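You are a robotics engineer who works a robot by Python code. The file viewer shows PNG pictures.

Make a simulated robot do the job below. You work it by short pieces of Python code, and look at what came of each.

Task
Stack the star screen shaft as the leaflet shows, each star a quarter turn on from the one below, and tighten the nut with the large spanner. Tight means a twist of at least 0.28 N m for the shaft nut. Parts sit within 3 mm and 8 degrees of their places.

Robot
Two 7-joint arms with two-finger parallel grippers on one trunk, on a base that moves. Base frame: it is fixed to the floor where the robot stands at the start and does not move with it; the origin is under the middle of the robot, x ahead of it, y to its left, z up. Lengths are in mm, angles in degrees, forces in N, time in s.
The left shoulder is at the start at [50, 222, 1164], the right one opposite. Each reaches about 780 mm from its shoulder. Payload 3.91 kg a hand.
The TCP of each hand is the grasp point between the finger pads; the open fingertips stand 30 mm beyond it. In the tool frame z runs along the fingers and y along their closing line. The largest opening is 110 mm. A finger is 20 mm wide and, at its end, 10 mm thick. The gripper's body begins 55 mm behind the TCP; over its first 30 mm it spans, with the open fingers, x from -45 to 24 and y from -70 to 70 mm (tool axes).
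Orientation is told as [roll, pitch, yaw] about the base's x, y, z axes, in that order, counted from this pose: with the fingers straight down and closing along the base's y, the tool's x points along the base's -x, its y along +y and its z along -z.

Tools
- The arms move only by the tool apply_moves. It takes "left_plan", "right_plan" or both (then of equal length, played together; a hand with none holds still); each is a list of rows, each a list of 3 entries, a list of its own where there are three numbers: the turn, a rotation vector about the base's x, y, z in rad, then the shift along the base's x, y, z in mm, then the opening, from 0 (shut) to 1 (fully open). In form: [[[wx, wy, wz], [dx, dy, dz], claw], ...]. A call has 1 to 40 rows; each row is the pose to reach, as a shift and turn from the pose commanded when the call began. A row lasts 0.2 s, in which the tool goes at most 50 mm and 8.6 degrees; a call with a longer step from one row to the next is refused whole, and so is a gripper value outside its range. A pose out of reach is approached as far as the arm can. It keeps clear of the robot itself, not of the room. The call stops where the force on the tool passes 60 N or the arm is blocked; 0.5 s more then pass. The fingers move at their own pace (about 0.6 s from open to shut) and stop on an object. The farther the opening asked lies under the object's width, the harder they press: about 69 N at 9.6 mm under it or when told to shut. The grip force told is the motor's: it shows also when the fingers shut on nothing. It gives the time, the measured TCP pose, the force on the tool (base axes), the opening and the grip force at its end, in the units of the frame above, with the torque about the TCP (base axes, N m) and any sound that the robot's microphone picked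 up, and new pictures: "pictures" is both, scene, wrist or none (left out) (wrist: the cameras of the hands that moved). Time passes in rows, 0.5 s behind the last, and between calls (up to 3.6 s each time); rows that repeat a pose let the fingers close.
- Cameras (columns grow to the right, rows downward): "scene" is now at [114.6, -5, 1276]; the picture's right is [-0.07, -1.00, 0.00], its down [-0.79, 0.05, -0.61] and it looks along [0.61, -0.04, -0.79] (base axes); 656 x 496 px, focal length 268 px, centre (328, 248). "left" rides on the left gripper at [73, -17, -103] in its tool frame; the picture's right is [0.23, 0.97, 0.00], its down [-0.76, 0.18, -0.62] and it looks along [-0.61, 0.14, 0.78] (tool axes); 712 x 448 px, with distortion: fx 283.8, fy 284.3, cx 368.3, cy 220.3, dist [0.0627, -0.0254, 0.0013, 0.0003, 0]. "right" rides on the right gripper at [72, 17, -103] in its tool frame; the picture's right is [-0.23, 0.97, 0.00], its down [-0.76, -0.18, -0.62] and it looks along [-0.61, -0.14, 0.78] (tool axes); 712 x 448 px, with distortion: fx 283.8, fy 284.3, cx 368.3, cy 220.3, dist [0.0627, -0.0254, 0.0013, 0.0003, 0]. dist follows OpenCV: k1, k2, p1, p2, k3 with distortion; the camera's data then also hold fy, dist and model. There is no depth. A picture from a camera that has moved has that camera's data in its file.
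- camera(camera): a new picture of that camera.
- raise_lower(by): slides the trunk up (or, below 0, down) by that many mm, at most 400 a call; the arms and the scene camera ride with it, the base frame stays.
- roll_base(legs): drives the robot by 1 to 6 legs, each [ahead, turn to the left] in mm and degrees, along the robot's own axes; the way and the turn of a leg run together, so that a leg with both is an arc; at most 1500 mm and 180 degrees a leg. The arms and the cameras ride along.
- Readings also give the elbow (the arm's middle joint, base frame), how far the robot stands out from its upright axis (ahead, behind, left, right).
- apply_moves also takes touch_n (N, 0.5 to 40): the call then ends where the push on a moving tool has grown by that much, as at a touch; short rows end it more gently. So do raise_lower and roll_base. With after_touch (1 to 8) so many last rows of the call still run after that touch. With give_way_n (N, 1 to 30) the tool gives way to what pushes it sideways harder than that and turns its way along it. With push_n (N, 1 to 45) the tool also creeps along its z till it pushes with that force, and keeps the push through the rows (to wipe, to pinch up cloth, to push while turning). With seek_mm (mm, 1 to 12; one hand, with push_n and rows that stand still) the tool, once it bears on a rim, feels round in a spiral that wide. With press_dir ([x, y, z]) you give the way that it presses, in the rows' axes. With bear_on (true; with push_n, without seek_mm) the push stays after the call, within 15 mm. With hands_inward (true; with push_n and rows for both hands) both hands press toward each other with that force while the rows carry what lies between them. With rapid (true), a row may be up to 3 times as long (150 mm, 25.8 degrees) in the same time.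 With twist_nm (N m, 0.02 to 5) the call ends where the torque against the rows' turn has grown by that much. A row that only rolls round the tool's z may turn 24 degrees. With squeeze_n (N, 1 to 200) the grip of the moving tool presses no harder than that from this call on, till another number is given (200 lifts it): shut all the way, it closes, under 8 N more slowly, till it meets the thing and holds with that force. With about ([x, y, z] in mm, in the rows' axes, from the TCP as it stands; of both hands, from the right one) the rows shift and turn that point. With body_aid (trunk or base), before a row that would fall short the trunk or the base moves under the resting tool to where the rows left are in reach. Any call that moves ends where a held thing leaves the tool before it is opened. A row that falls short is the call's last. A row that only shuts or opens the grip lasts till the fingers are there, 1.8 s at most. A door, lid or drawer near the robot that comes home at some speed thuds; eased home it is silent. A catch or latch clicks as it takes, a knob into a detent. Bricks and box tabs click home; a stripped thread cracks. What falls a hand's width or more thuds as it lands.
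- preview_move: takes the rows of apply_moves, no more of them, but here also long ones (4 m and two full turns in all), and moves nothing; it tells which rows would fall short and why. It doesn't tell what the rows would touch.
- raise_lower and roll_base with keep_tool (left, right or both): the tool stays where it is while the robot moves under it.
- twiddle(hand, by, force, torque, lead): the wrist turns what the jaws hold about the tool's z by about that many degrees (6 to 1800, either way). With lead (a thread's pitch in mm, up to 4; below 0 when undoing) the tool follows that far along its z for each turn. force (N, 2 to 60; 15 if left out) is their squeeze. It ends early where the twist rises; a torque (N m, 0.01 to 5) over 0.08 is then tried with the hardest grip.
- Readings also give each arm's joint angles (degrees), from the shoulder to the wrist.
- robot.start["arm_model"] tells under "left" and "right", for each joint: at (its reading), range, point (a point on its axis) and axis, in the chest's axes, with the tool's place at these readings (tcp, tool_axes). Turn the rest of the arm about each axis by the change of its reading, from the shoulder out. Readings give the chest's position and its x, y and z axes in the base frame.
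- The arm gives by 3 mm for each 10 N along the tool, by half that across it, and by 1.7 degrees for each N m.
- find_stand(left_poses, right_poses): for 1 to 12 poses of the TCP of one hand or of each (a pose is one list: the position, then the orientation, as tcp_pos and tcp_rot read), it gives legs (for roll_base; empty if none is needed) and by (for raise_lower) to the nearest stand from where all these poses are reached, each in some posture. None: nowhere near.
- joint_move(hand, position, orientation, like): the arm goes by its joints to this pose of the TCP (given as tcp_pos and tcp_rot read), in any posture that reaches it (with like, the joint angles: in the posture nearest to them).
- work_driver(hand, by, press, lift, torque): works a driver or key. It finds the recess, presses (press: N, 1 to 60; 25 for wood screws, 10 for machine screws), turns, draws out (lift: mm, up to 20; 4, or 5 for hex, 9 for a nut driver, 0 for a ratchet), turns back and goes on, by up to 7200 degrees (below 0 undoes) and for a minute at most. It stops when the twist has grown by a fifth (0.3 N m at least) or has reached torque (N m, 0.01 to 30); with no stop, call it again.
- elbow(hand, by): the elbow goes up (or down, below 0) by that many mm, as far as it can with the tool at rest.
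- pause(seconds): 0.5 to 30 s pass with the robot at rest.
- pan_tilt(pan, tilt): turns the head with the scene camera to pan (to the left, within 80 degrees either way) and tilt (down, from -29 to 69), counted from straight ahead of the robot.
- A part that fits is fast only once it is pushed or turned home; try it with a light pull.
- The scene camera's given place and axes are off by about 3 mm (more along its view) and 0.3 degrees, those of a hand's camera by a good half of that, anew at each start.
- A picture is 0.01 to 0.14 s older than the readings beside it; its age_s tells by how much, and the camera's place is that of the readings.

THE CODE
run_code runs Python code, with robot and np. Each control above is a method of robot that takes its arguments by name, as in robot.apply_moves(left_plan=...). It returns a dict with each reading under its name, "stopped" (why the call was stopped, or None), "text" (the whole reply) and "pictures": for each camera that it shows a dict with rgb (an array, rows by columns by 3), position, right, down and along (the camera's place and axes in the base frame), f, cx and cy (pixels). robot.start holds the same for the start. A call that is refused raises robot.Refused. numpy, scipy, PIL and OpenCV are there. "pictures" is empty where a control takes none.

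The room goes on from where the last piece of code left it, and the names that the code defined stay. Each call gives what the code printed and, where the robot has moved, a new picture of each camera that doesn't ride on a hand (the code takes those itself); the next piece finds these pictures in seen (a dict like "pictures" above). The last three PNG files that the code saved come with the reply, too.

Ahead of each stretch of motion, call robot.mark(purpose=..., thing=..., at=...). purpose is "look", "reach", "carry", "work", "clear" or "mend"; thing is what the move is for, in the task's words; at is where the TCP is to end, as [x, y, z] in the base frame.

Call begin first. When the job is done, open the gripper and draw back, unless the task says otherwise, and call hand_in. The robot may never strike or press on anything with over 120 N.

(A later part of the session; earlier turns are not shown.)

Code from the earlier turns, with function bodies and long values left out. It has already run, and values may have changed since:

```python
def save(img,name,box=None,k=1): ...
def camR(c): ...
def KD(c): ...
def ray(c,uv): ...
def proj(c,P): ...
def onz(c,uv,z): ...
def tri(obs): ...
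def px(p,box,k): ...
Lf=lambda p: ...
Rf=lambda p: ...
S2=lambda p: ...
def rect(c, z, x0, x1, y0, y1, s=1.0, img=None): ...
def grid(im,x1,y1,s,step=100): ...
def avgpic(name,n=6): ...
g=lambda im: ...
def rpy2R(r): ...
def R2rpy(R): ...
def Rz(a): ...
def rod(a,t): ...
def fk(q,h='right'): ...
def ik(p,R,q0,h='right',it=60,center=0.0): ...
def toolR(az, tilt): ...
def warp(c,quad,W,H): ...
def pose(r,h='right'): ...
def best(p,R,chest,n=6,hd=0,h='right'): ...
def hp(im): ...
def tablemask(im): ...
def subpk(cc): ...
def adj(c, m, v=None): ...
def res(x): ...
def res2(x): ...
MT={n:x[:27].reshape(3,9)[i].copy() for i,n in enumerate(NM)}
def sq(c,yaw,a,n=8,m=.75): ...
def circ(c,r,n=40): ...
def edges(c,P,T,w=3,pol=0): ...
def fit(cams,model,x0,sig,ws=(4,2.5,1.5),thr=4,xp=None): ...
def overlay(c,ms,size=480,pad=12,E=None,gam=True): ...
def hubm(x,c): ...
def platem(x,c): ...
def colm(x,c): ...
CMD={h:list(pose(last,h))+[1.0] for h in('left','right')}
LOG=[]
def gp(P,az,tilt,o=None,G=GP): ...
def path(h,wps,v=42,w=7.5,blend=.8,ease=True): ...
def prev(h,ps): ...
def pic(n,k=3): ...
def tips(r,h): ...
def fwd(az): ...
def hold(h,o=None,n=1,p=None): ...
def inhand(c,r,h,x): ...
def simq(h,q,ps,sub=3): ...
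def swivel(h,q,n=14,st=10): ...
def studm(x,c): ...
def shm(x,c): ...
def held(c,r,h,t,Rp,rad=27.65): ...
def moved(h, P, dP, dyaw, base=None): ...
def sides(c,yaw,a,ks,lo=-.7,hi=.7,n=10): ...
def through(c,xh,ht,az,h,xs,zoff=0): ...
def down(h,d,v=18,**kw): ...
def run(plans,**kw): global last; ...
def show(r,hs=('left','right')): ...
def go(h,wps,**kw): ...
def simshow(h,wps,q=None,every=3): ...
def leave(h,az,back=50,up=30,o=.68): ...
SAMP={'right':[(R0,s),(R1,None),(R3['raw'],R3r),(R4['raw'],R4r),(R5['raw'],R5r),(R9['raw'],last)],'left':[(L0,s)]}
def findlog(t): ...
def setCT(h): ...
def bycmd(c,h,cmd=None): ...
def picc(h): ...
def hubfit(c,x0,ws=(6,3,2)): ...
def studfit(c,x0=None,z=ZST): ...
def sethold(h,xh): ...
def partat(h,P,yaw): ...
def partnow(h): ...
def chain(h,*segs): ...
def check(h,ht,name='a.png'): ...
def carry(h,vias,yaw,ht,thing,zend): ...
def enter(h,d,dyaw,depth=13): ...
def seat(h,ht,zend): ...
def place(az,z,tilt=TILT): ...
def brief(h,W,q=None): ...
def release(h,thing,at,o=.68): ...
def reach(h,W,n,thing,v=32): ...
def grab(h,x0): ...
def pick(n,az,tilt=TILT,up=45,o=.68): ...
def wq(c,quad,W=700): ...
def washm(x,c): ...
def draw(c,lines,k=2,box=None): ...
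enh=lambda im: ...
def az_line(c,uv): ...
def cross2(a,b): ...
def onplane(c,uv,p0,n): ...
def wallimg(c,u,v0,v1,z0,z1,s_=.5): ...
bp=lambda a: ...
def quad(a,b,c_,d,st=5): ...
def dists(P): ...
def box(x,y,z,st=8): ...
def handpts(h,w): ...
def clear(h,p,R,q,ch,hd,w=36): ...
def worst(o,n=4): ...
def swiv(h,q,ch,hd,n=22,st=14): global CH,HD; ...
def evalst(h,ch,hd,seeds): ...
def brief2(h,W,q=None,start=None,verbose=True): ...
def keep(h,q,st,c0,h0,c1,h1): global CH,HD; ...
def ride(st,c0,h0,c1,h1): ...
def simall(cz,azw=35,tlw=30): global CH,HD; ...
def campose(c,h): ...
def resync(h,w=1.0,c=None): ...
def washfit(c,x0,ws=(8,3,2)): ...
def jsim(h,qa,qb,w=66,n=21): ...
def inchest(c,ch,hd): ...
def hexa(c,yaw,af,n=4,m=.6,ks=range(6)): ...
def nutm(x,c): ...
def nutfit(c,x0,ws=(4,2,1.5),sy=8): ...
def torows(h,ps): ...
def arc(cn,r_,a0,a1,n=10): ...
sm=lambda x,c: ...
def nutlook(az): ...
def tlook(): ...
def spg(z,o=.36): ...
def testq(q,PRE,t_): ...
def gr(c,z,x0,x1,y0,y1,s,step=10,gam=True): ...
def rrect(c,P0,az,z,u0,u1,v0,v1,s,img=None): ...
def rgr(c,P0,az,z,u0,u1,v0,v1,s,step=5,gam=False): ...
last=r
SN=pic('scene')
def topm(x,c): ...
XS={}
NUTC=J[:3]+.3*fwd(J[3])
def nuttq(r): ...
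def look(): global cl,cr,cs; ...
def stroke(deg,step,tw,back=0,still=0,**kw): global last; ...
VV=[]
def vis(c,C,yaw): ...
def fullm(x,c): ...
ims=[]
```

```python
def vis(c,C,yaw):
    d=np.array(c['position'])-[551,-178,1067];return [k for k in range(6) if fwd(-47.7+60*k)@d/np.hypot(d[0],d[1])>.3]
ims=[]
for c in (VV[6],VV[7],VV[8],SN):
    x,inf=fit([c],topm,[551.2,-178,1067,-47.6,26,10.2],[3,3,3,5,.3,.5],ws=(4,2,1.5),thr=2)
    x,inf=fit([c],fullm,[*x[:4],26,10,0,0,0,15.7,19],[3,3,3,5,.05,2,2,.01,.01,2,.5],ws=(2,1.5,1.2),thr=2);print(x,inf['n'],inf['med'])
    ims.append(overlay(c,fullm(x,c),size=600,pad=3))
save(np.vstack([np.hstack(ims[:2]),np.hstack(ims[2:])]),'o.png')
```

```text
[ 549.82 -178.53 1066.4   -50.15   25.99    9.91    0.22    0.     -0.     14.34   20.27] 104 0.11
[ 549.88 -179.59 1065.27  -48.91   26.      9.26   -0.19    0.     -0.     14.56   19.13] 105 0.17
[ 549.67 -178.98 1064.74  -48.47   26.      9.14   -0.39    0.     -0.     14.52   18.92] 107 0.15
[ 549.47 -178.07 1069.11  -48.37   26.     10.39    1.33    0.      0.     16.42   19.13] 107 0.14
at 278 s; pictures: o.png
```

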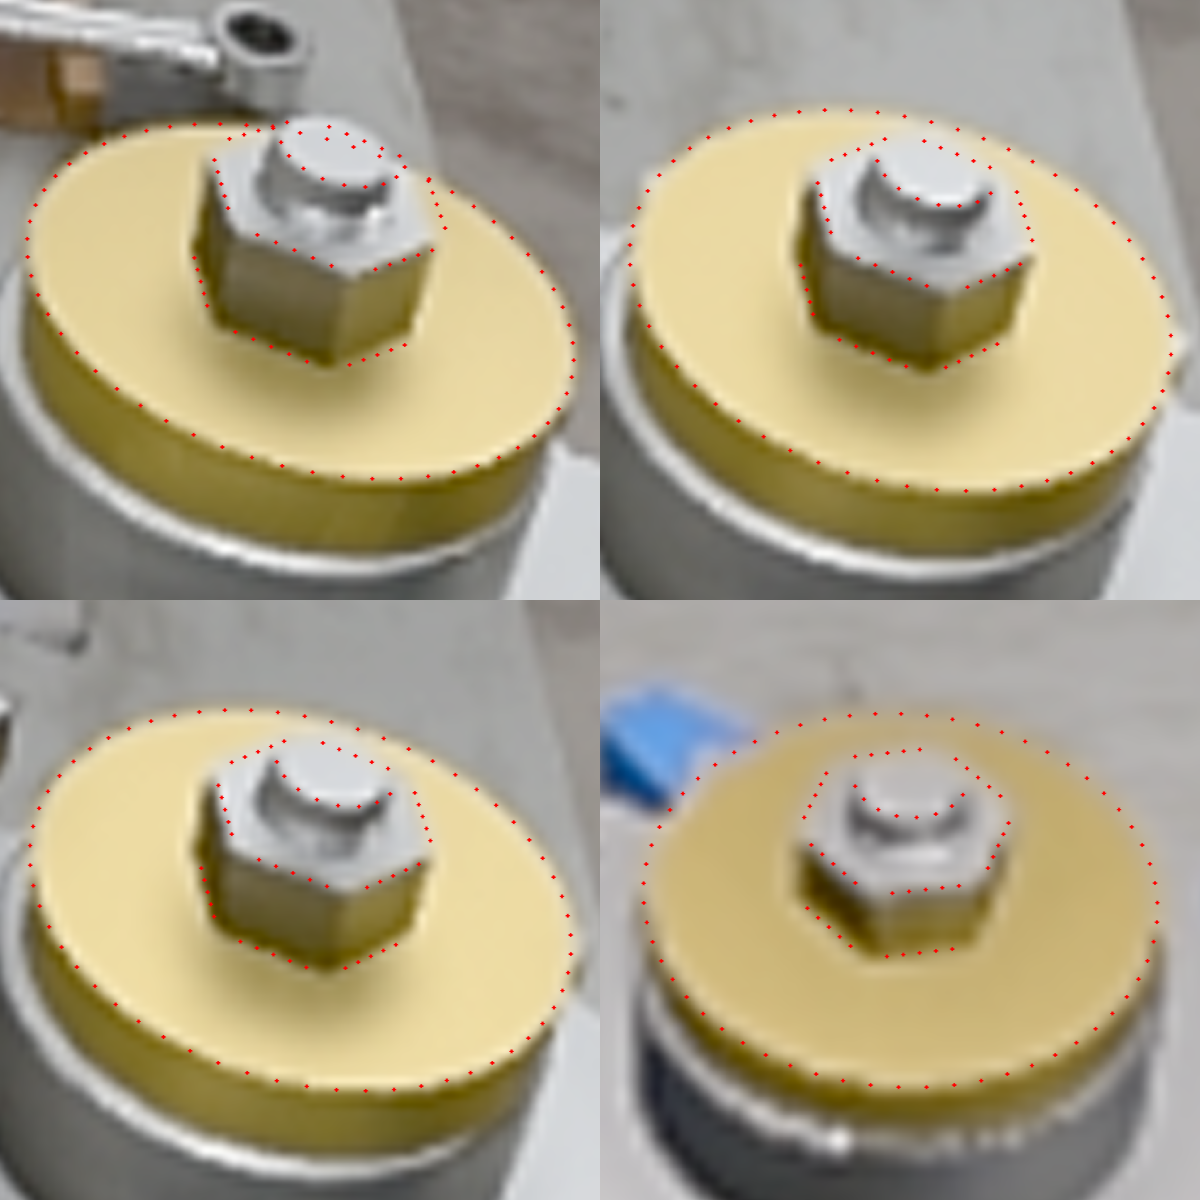

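```python
c=VV[5]
def m5(x,c):
    C=np.array(x[:3]);N=C+[x[7],x[8],0]
    return [hexa(N+[0,0,x[5]],x[3],x[9],n=5),arc(C,x[4],-125,-25,24),arc(C,x[4],75,130,12),hexa(N+[0,0,x[6]],x[3],x[9],n=5,ks=vis(c,C,x[3]))]
x5,inf=fit([c],m5,[551,-178,1067,-47.6,26,10,.4,0,0,19],[3,3,3,5,.05,2,2,.01,.01,.1],ws=(4,2,1.5,1.2),thr=2);print(x5,inf['n'],inf['med'])
cams=[VV[5],VV[7],VV[8],SN];C0=[x5[:3],[549.88,-179.59,1065.27],[549.67,-178.98,1064.74],[549.47,-178.07,1069.11]]
def mj(x,c):
    i=[k for k in range(4) if cams[k] is c][0];C=np.array(x[8+3*i:11+3*i]);N=C+[x[0],x[1],x[2]]
    ms=[hexa(N+[0,0,x[3]],x[4],x[5],n=5),hexa(N,x[4],x[5],n=5,ks=vis(c,C,0))]
    return ms+([arc(C,x[6],-125,-25,24),arc(C,x[6],75,130,12)] if i==0 else [circ(C,x[6],60)])
xj,inf=fit(cams,mj,np.r_[0,0,.3,9.55,-48,19,26,0,np.ravel(C0)],[1,1,2,.5,3,.2,.1,1]+[3]*12,ws=(2,1.5,1.2),thr=2);print(xj[:7],inf['n'],inf['med'])
ims=[overlay(c,mj(xj,c),size=500,pad=3) for c in cams]
save(np.vstack([np.hstack(ims[:2]),np.hstack(ims[2:])]),'o.png')
```

```text
[ 551.92 -181.01 1072.48  -47.42   26.02   10.68    4.47    0.      0.     18.95] 55 0.19
[  0.7    0.54   0.29   9.5  -48.03  19.09  25.98] 347 0.1
at 278 s; pictures: o.png
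```

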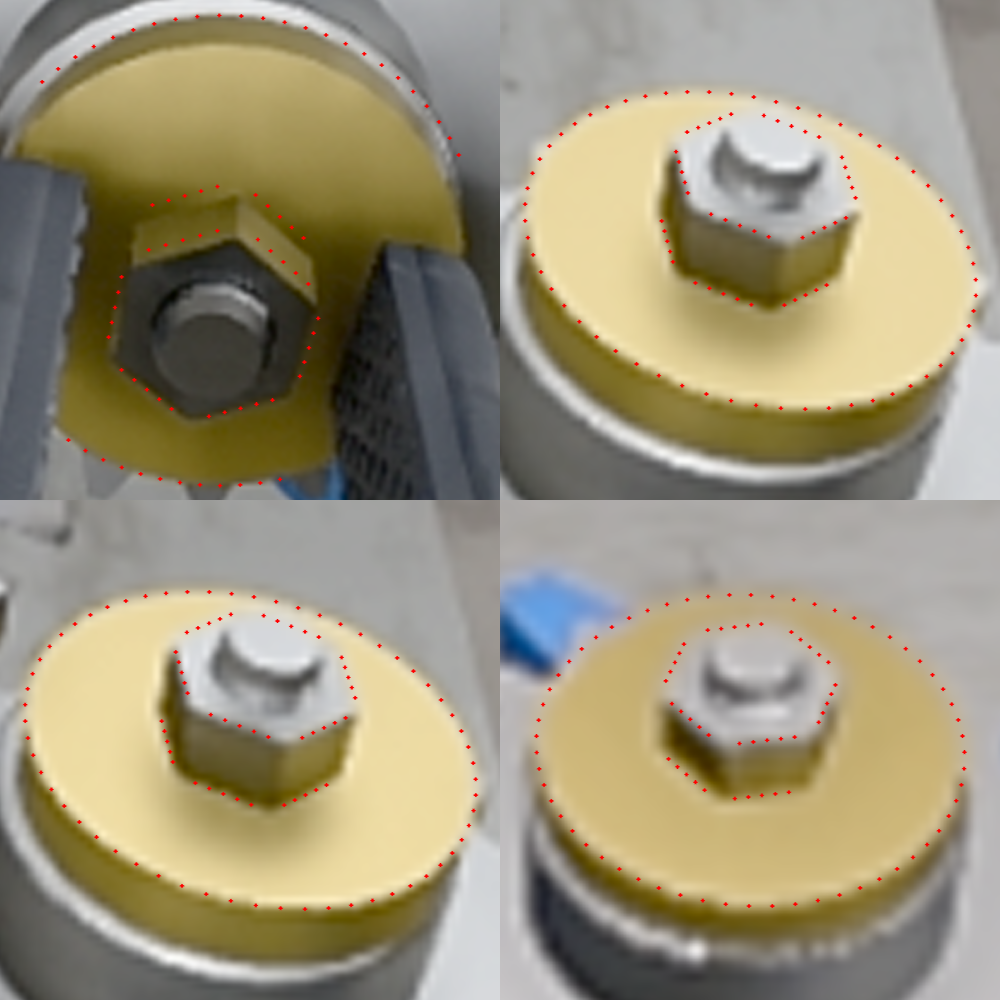

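```python
xn,inf=nutfit(VV[5],[551,-178,1077.1,-47.4]);print(xn)
C0[0]=xn[:3]-[.6,.5,9.8]
xj,inf=fit(cams,mj,np.r_[.6,.5,.3,9.55,-48,19,26,0,np.ravel(C0)],[1,1,2,.5,3,.2,.1,1]+[3]*12,ws=(1.5,1.5,1.2),thr=2);print(xj[:7],inf['n'],inf['med'])
for d in (14,16,18,20,22,24): print(d,prev('right',[moved('right',NUTC,np.zeros(3),-d*(i+1)/12) for i in range(12)])[:60])
r=stroke(16,.8,.16,still=3);look()
```

```text
[ 550.3  -177.16 1076.91  -47.44   18.9     6.42]
[  0.7    0.32   0.07   9.53 -47.67  19.04  25.99] 367 0.1
14 every row is in reach
16 every row is in reach
18 every row is in reach
20 every row is in reach
22 right hand would fall short: row 12 (row 12: joint 4 at its 
24 right hand would fall short: row 11, 12 (row 11: joint 4 at 
turned 16.867610429314617
err [0.25 0.17 0.54]
t 285.0 stopped: None chest [164.6, -168.6, 1240.4]
right [515.5, -257.6, 1096.5] [0.0, 34.0, -116.5] F [0.1, 0.1, -3.4] T [0.0, 0.23, 0.18] w 19.8 68.8 q [75.1, 66.9, -70.2, 141.7, -99.4, 65.9, 19.0] el [404.2, -632.2, 1214.9]
   left_mean force : [-0.15, 0.08, -0.09]
   right_mean force : [0.5, -0.46, -3.37]
   stops so far : 1
jaw dir 79.5 twist on nut 0.235 T_tcp 0.18 F along/side/up -0.4 -0.6 -3.37
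at 285 s; pictures: scene, a.png
```

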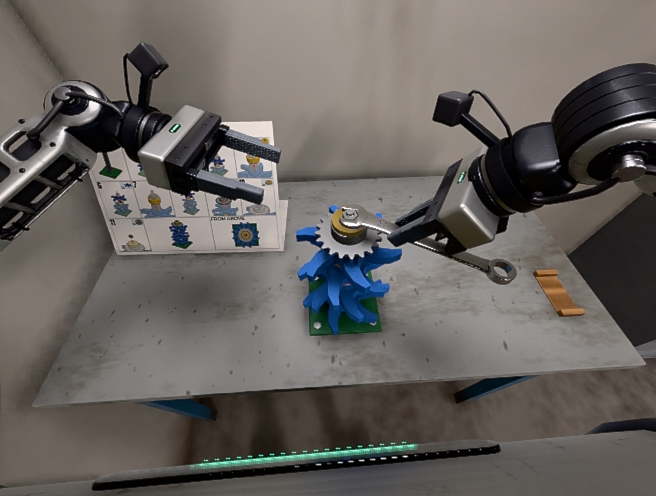

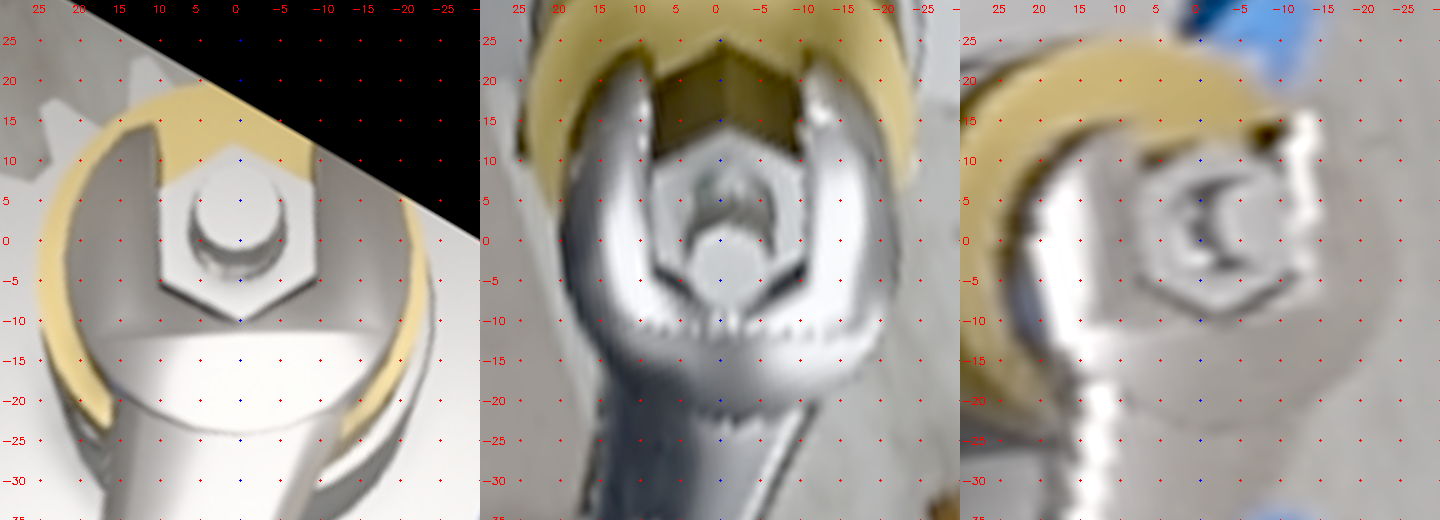

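```python
CMD['right']=moved('right',NUTC,np.zeros(3),-.7)
a0=partnow('right')[3];print(a0)
B=list(CMD['right'])
def sw(da,back,dz=0): return moved('right',NUTC,-back*fwd(a0+da)+[0,0,dz],da,base=B)
ps=[sw(1.0,1.5),sw(1.2,8),sw(1.2,17),sw(2,25),sw(7,28),sw(14,28),sw(22,28),sw(30,28),sw(38,28),sw(46,28,-.2),sw(53,28,-.4),sw(58.5,28,-.5),sw(61.2,28,-.5)]
o=simq('right',last['right_joint angles'],ps);print([(round(a[0][3],1),round(a[1],1)) for a in o])
t=prev('right',ps);assert 'every row' in t,t
robot.mark(purpose='work',thing='large spanner, set anew on the shaft nut',at=sw(61.2,0,-.5)[0].tolist())
r=run({'right':ps})
cr=picc('right');cl=picc('left');cs=pic('scene');J=partnow('right');print(J)
for n,c in (('l',cl),('s',cs)):
    x,inf=fit([c],topm,[*XS[n][:3],-10,26,9.6],[1,1,1,5,.3,.5],ws=(2,1.5,1.5),thr=2);print(n,x,inf['n'],inf['med'])
save(np.hstack([rgr(c,J,J[3],1076.5,-25,55,-30,30,8,gam=True) for c in (cr,cl,cs)]),'a.png')
```

```text
78.76761042931463
[(np.float64(141.4), np.float64(0.0)), (np.float64(141.7), np.float64(0.0)), (np.float64(142.2), np.float64(0.0)), (np.float64(141.9), np.float64(0.0)), (np.float64(138.2), np.float64(0.0)), (np.float64(132.4), np.float64(0.0)), (np.float64(125.6), np.float64(0.0)), (np.float64(118.5), np.float64(0.0)), (np.float64(111.2), np.float64(0.0)), (np.float64(103.8), np.float64(0.0)), (np.float64(97.2), np.float64(0.0)), (np.float64(92.0), np.float64(0.0)), (np.float64(89.5), np.float64(0.0))]
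right rows 13 err [1.63 0.6  1.14] [ 0.36  0.35 -0.01]
t 287.9 stopped: None chest [164.6, -168.3, 1240.9]
right [624.6, -264.7, 1096.6] [-0.1, 34.5, -55.2] F [-0.4, 0.4, -2.4] T [0.02, 0.02, 0.02] w 19.8 68.9 q [77.6, 45.1, -69.5, 88.9, -65.8, 91.8, -72.3] el [483.3, -552.6, 1202.2]
   stops so far : 1
[ 571.6  -197.03 1074.    139.97]
l [ 550.21 -179.53 1065.44   -9.65   26.19    9.37] 62 0.21
s [ 549.29 -178.21 1068.85  -10.23   25.91   10.52] 68 0.11
at 288 s; pictures: scene, a.png
```

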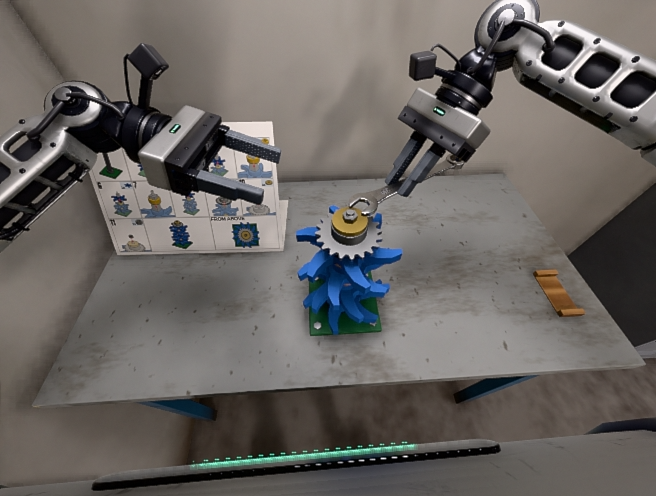

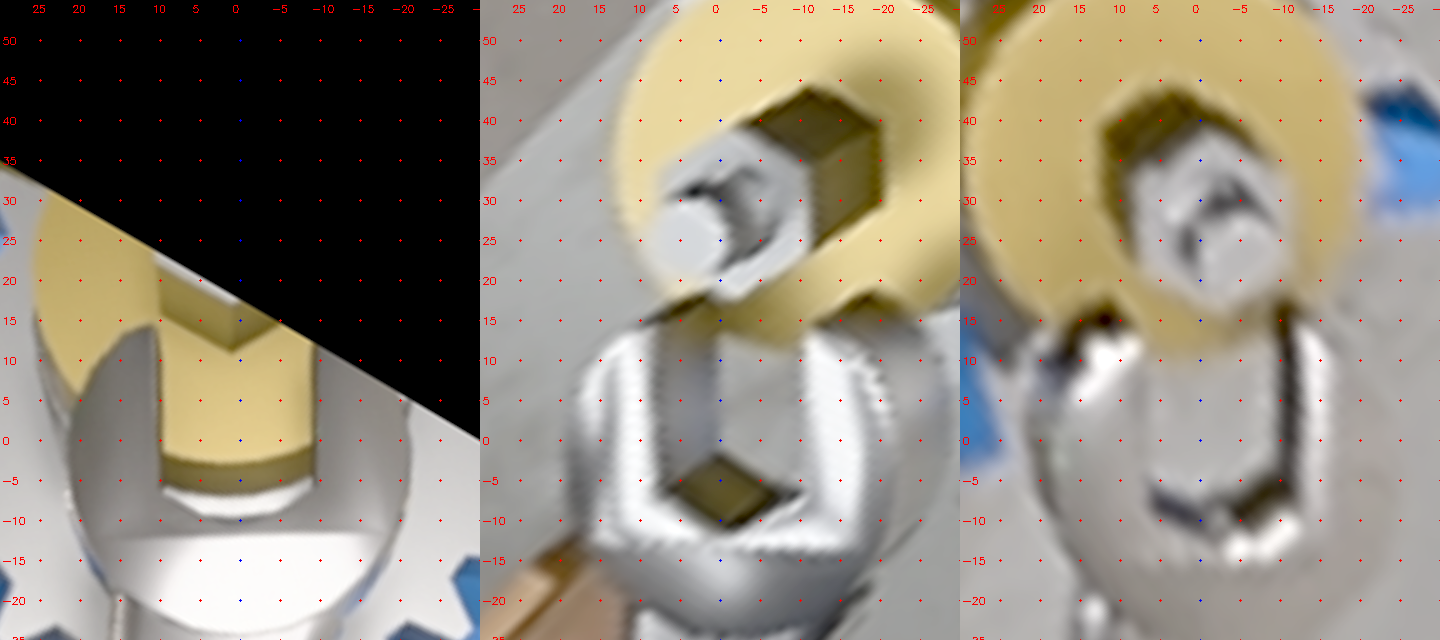

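```python
J=partnow('right');P=J[:3];u=fwd(J[3]);v=fwd(J[3]+90)
w1=moved('right',P,6*u+.5*v+[0,0,-1.1],0);w2=moved('right',P,27.8*u+.5*v+[0,0,-1.1],0)
NUTC=NUTC+.5*v
ps=path('right',[w1,w2],v=5,blend=.8);t=prev('right',ps);assert 'every row' in t,t
r=run({'right':ps},touch_n=6);nuttq(r);look()
```

```text
right rows 7 err [3.74 0.   0.54] [0.33 0.23 0.03]
t 289.8 stopped: None chest [164.6, -168.6, 1240.9]
right [605.1, -247.8, 1094.9] [0.0, 34.4, -55.1] F [-0.1, 0.5, -2.2] T [-0.02, 0.02, -0.02] w 19.8 68.6 q [76.7, 45.3, -69.5, 94.5, -66.3, 89.1, -68.0] el [484.4, -552.7, 1198.2]
   stops so far : 1
jaw dir 140.0 twist on nut -0.001 T_tcp -0.02 F along/side/up 0.4 -0.3 -2.2
at 290 s; pictures: scene, a.png
```

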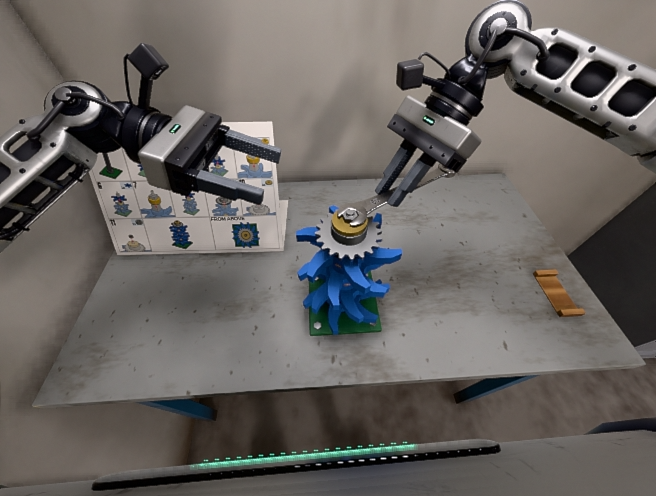

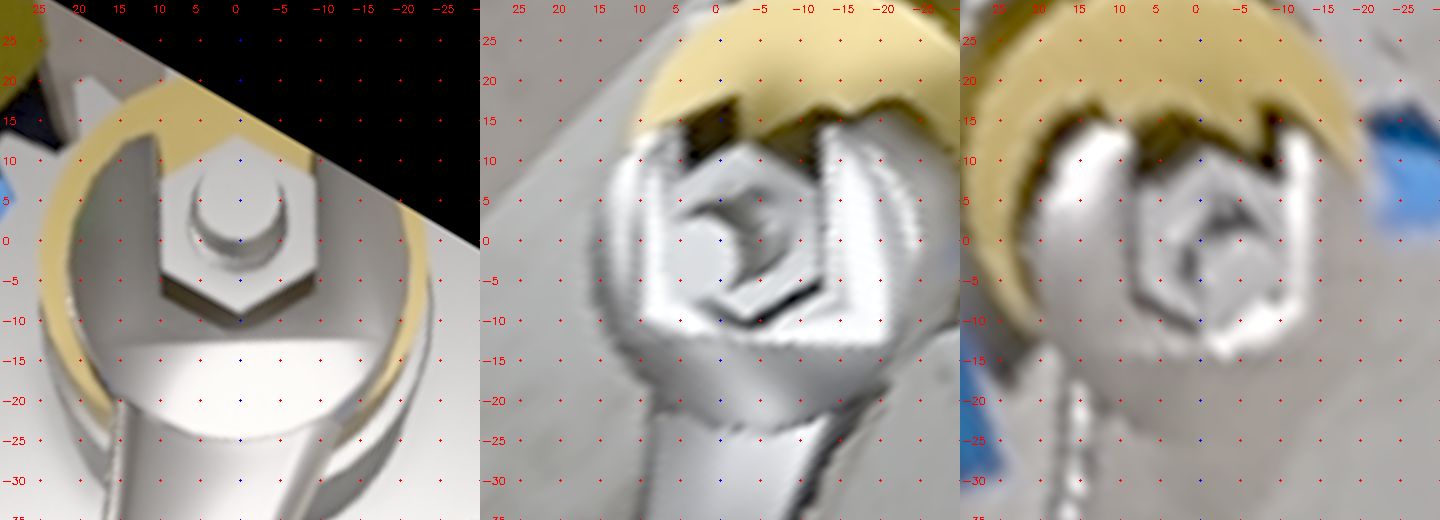

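```python
J=partnow('right');NUTC=J[:3]+1.1*fwd(J[3])
r=stroke(12,.7,.35,still=3);look()
```

```text
turned 11.699613904120971
err [3.22 0.05 1.14]
t 293.9 stopped: None chest [164.6, -168.2, 1240.9]
right [589.1, -257.1, 1095.5] [-0.3, 34.1, -67.0] F [1.6, 2.7, -1.8] T [-0.11, 0.24, 0.06] w 19.8 69.5 q [75.3, 52.3, -68.8, 104.4, -68.3, 81.8, -55.1] el [459.9, -582.0, 1197.9]
   left_mean force : [-0.18, -0.09, -0.34]
   right_mean force : [0.86, 2.48, -1.75]
   stops so far : 1
jaw dir 128.0 twist on nut 0.218 T_tcp 0.06 F along/side/up 1.4 -2.2 -1.75
at 294 s; pictures: scene, a.png
```

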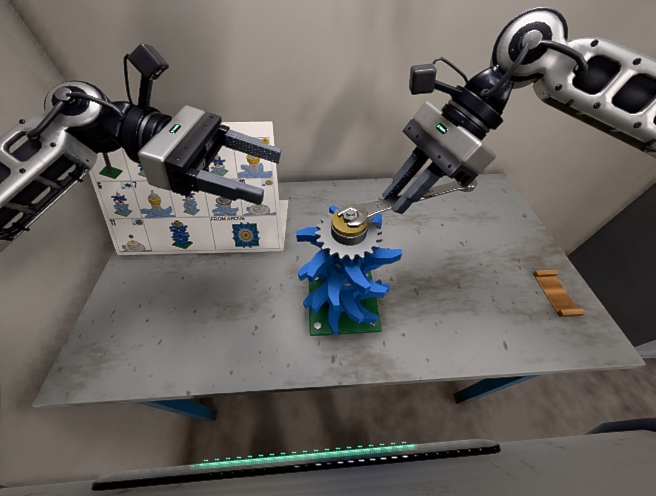

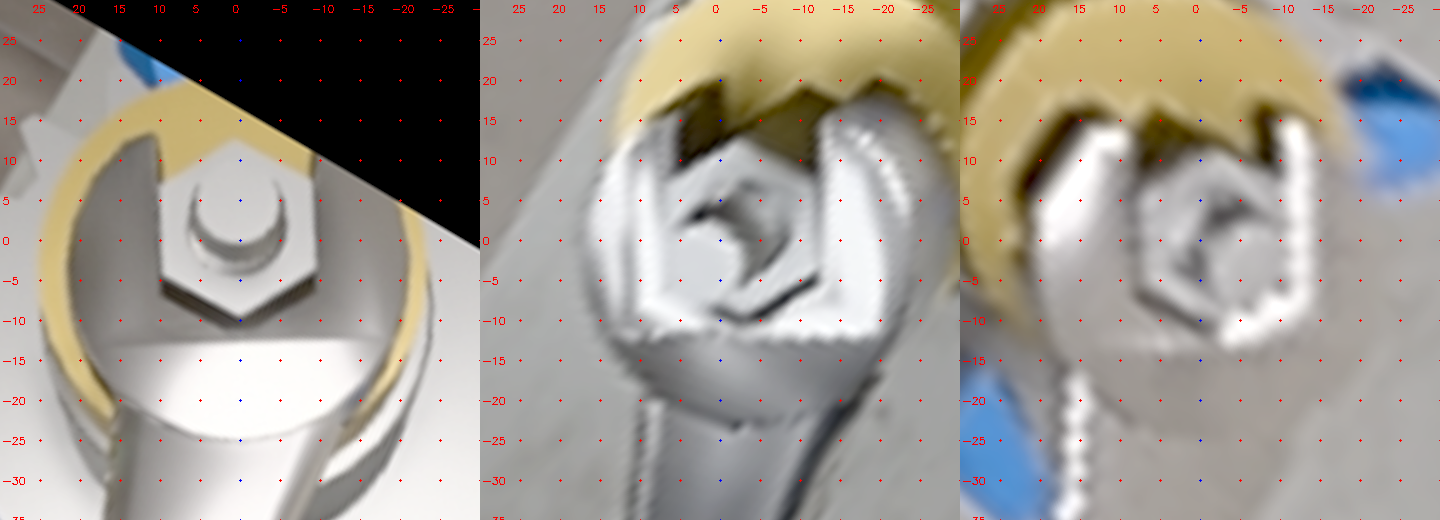

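```python
r=stroke(22,1,.3,back=-.4,still=4);look()
```

```text
turned 21.644155731076747
err [2.88 1.09 0.54]
t 299.2 stopped: None chest [164.8, -168.5, 1240.9]
right [556.5, -263.8, 1094.9] [-0.4, 33.9, -89.0] F [1.7, 0.2, -1.6] T [-0.09, 0.25, 0.07] w 19.8 68.9 q [73.6, 63.1, -68.4, 122.1, -77.0, 69.5, -27.9] el [419.8, -619.6, 1204.1]
   left_mean force : [0.44, 0.04, -0.03]
   right_mean force : [1.86, -0.08, -2.25]
   stops so far : 1
jaw dir 106.0 twist on nut 0.23 T_tcp 0.07 F along/side/up -0.6 -1.8 -2.25
at 299 s; pictures: scene, a.png
```

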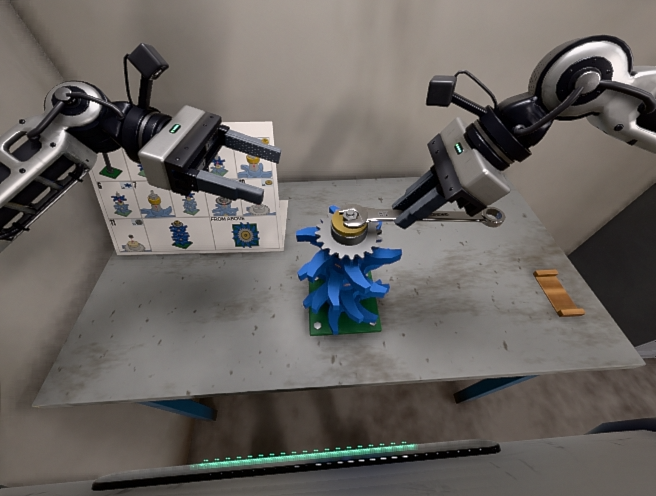

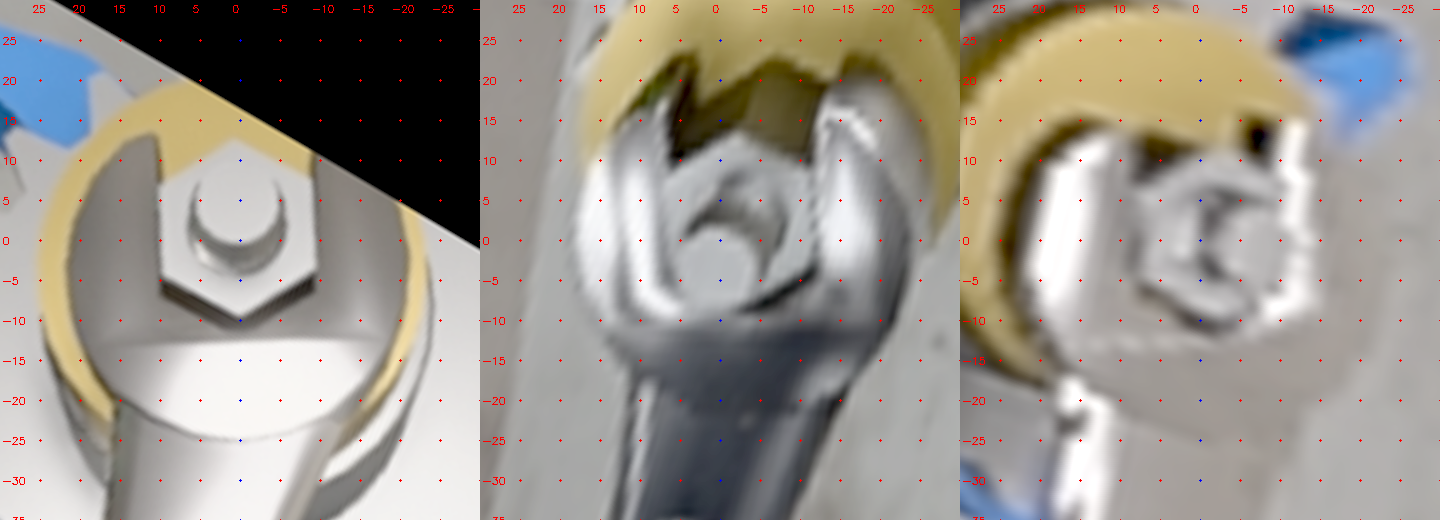

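```python
print(r['text'][-700:])
a=np.hstack([g(c['rgb'])[190:345,285:415] for c in (SN,cs)]);d=np.abs(cs['rgb'].astype(int)-SN['rgb'])[190:345,285:415]
save(np.hstack([a,np.clip(d*4,0,255).astype(np.uint8)]),'a.png',k=4)
a=np.hstack([g(c['rgb'])[100:270,280:440] for c in (VV[8],cl)]);d=np.abs(cl['rgb'].astype(int)-VV[8]['rgb'])[100:270,280:440]
save(np.hstack([a,np.clip(d*4,0,255).astype(np.uint8)]),'b.png',k=3.3)
```

```text
.2]
right_tcp_pos: [556.5, -263.8, 1094.9]
right_tcp_rot: [-0.4, 33.9, -89.0]
right_force: [1.7, 0.2, -1.6]
right_mean force: [1.86, -0.08, -2.25]
right_torque: [-0.09, 0.25, 0.07]
right_gripper_width: 19.8
right_grasp_force: 68.9
right_joint angles: [73.6, 63.1, -68.4, 122.1, -77.0, 69.5, -27.9]
right_elbow: [419.8, -619.6, 1204.1]
right joints allow a turn about the tool's z of: [200.0, -140.0]
trunk travel left (down, up): [-482.0, 0.0]
robot x, y, heading: [165.2, -166.1, 6.9]
stands out: [502.0, 293.0, 499.0, 546.0]
chest position: [164.8, -168.5, 1240.9]
chest axes: [[0.992, 0.1261, -0.0004], [-0.1261, 0.992, 0.0001], [0.0005, -0.0001, 1.0]]
head pan, tilt: [-3.8, 52.4]
stops so far: 1
at 299 s; pictures: a.png, b.png
```

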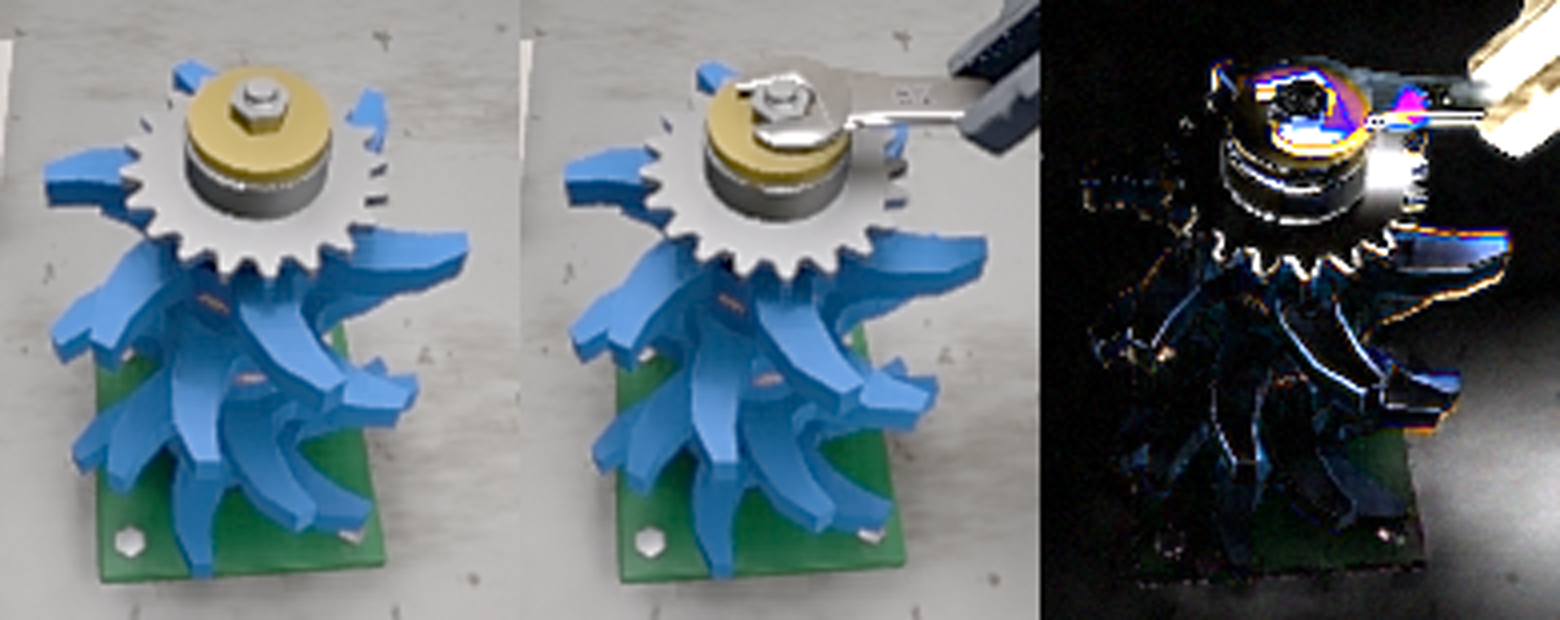

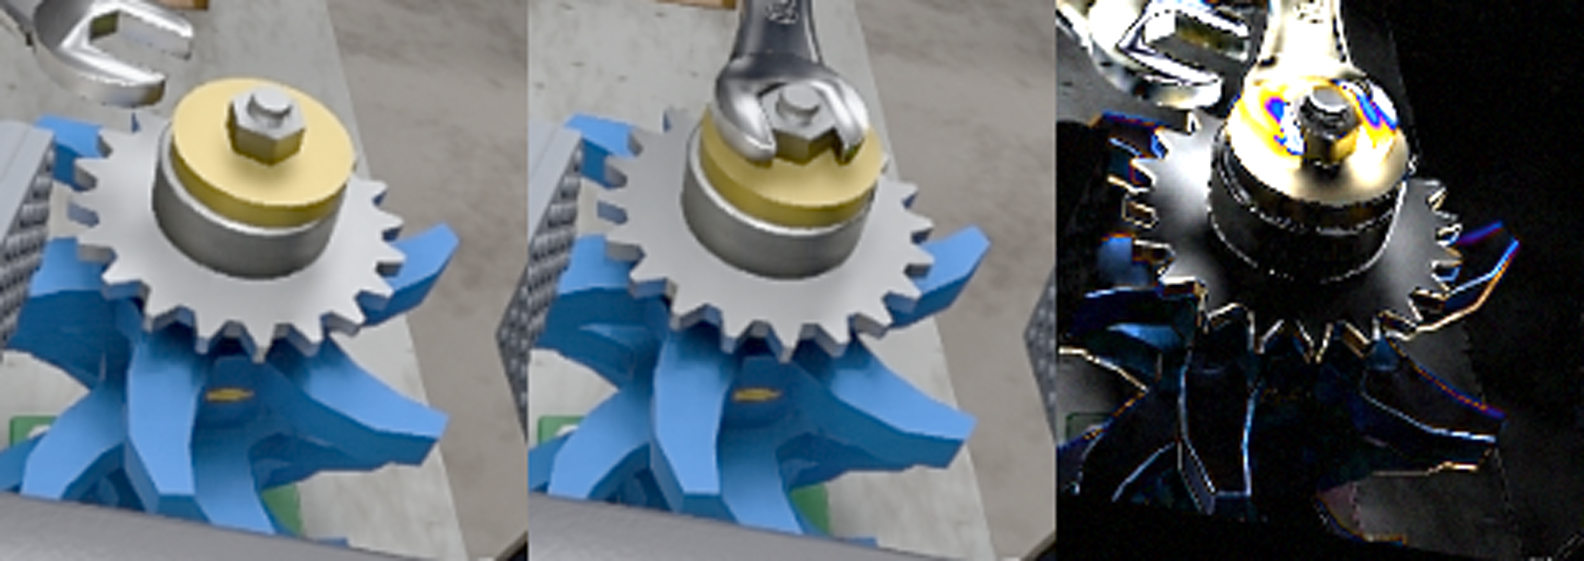

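```python
PB=(cl,cs)
r=stroke(26,1.1,.3,back=0,still=4);look()
a=np.hstack([g(c['rgb'])[100:270,280:440] for c in (PB[0],cl)]);d=np.abs(cl['rgb'].astype(int)-PB[0]['rgb'])[100:270,280:440]
save(np.hstack([a,np.clip(d*4,0,255).astype(np.uint8)]),'b.png',k=3.3)
```

```text
turned 25.755260413766546
err [ 2.87 -1.16  0.14]
t 306.1 stopped: None chest [164.5, -169.0, 1240.2]
right [518.3, -259.3, 1094.5] [-0.2, 34.3, -115.0] F [-0.3, -4.3, -0.7] T [0.04, 0.22, 0.2] w 19.8 68.5 q [75.5, 67.6, -71.2, 140.8, -98.1, 64.5, 15.9] el [402.4, -632.1, 1214.3]
   left_mean force : [-0.06, -0.28, 0.35]
   right_mean force : [0.74, -3.84, -0.61]
   stops so far : 1
jaw dir 80.0 twist on nut 0.388 T_tcp 0.2 F along/side/up -3.7 -1.4 -0.61
at 306 s; pictures: scene, a.png, b.png
```

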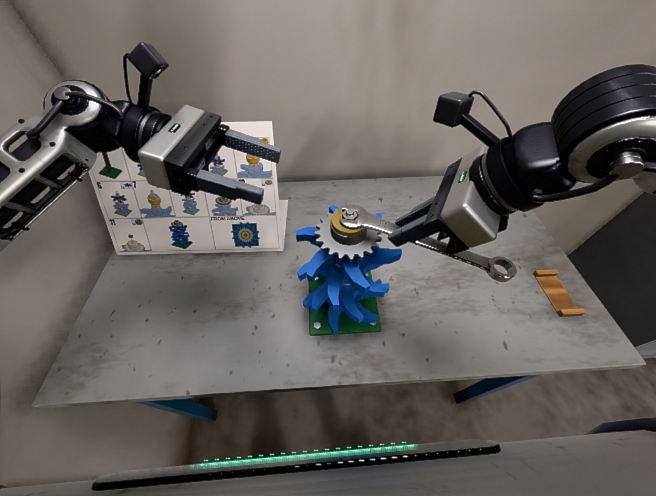

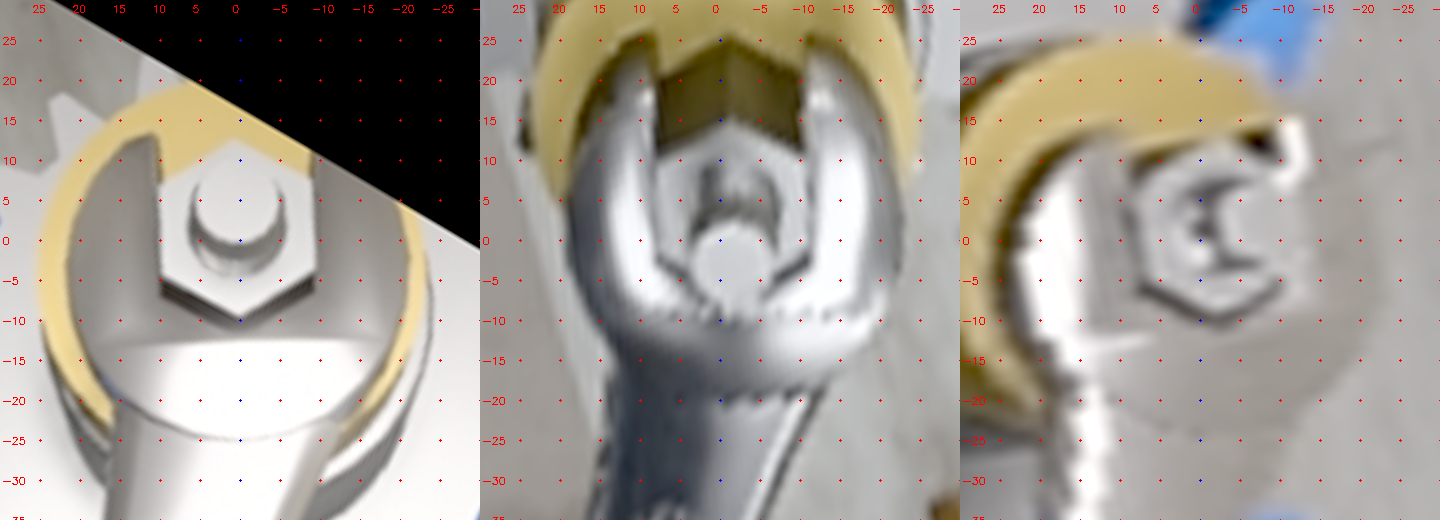

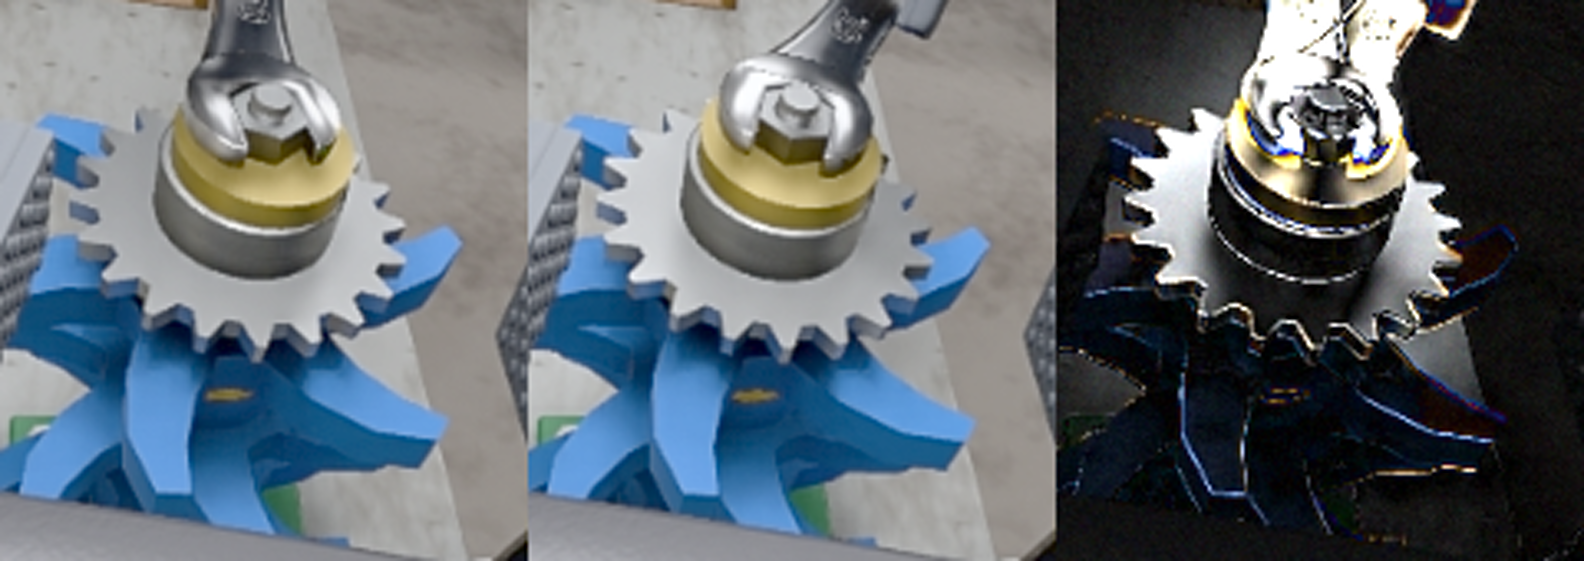

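```python
a0=partnow('right')[3];print(a0)
B=list(CMD['right'])
ps=[sw(1.2,1.8),sw(1.6,8),sw(1.6,17),sw(2.4,25),sw(7.5,28),sw(14.5,28),sw(22.5,28),sw(30.5,28),sw(38.5,28),sw(46.5,28,.1),sw(53.5,28,.2),sw(59,28,.3),sw(61.8,28,.3)]
t=prev('right',ps);assert 'every row' in t,t
robot.mark(purpose='work',thing='large spanner, set anew on the shaft nut',at=sw(61.8,0,.3)[0].tolist())
r=run({'right':ps})
cr=picc('right');cl=picc('left');cs=pic('scene');J=partnow('right');print(J)
for n,c in (('l',cl),('s',cs)):
    x,inf=fit([c],topm,[*XS[n][:3],-8,26,9.6],[1,1,1,5,.3,.5],ws=(2,1.5,1.5),thr=2);print(n,x,inf['n'],inf['med'])
save(np.hstack([rgr(c,J,J[3],1076.5,-25,55,-30,30,8,gam=True) for c in (cr,cl,cs)]),'a.png')
```

```text
79.96761042931463
right rows 13 err [ 2.59 -1.56  0.34] [ 0.16  0.12 -0.07]
t 309.3 stopped: None chest [164.5, -168.4, 1240.0]
right [627.7, -264.9, 1095.0] [0.0, 34.2, -53.4] F [0.3, 0.5, -0.8] T [0.03, 0.0, 0.0] w 19.8 69.5 q [78.5, 44.3, -70.7, 87.3, -65.5, 92.6, -74.7] el [487.8, -548.8, 1201.5]
   stops so far : 1
[ 571.62 -196.72 1073.2   141.77]
l [ 550.18 -179.4  1065.06  -10.14   26.08    9.37] 64 0.19
s [ 549.15 -178.11 1068.87   -7.48   25.93   10.42] 70 0.17
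at 309 s; pictures: scene, a.png
```

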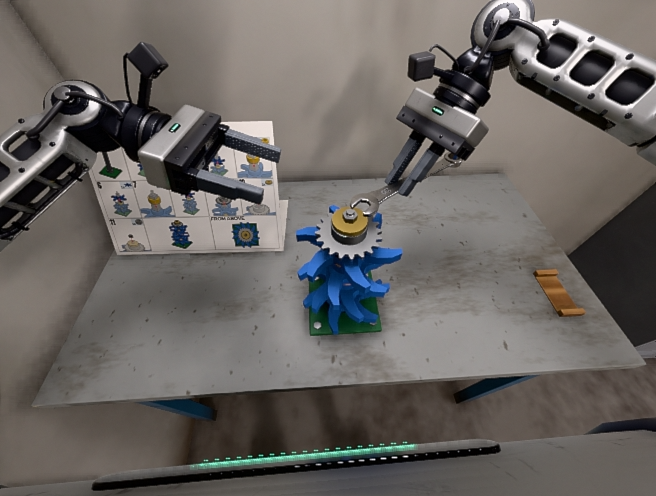

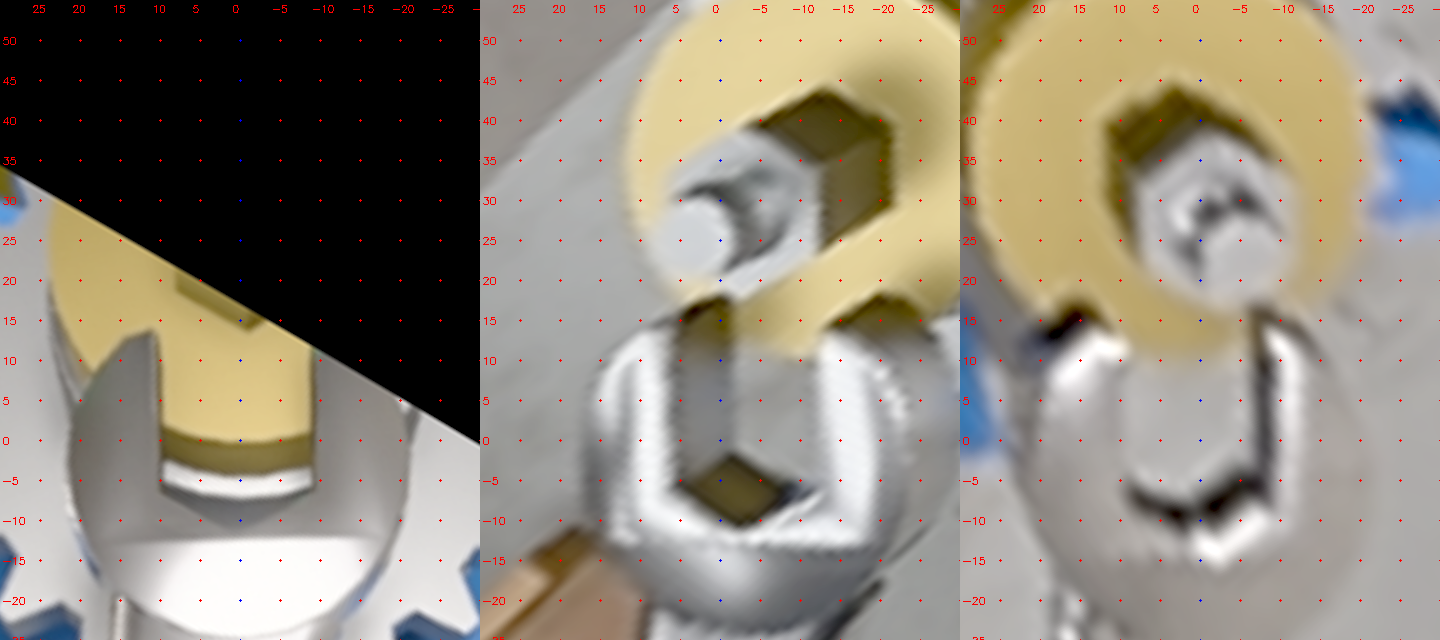

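```python
J=partnow('right');P=J[:3];u=fwd(J[3]);v=fwd(J[3]+90)
w1=moved('right',P,5*u-1.4*v+[0,0,.7],-.2);w2=moved('right',P,28*u-1.4*v+[0,0,.7],-.2)
ps=path('right',[w1,w2],v=5,blend=.8);t=prev('right',ps);assert 'every row' in t,t
r=run({'right':ps},touch_n=6)
J=partnow('right');NUTC=J[:3]+.6*fwd(J[3]);nuttq(r);look()
```

```text
right rows 7 err [ 2.15 -0.2   0.74] [-0.1   0.13  0.44]
t 311.1 stopped: None chest [164.4, -168.8, 1240.0]
right [605.9, -245.3, 1096.1] [-0.2, 34.0, -53.2] F [-1.6, -2.2, -2.7] T [-0.03, 0.02, 0.17] w 19.8 68.9 q [78.1, 44.0, -70.6, 92.8, -65.7, 90.3, -69.7] el [486.2, -546.8, 1198.4]
   stops so far : 1
jaw dir 141.6 twist on nut -0.056 T_tcp 0.17 F along/side/up -0.1 2.7 -2.7
at 311 s; pictures: scene, a.png
```

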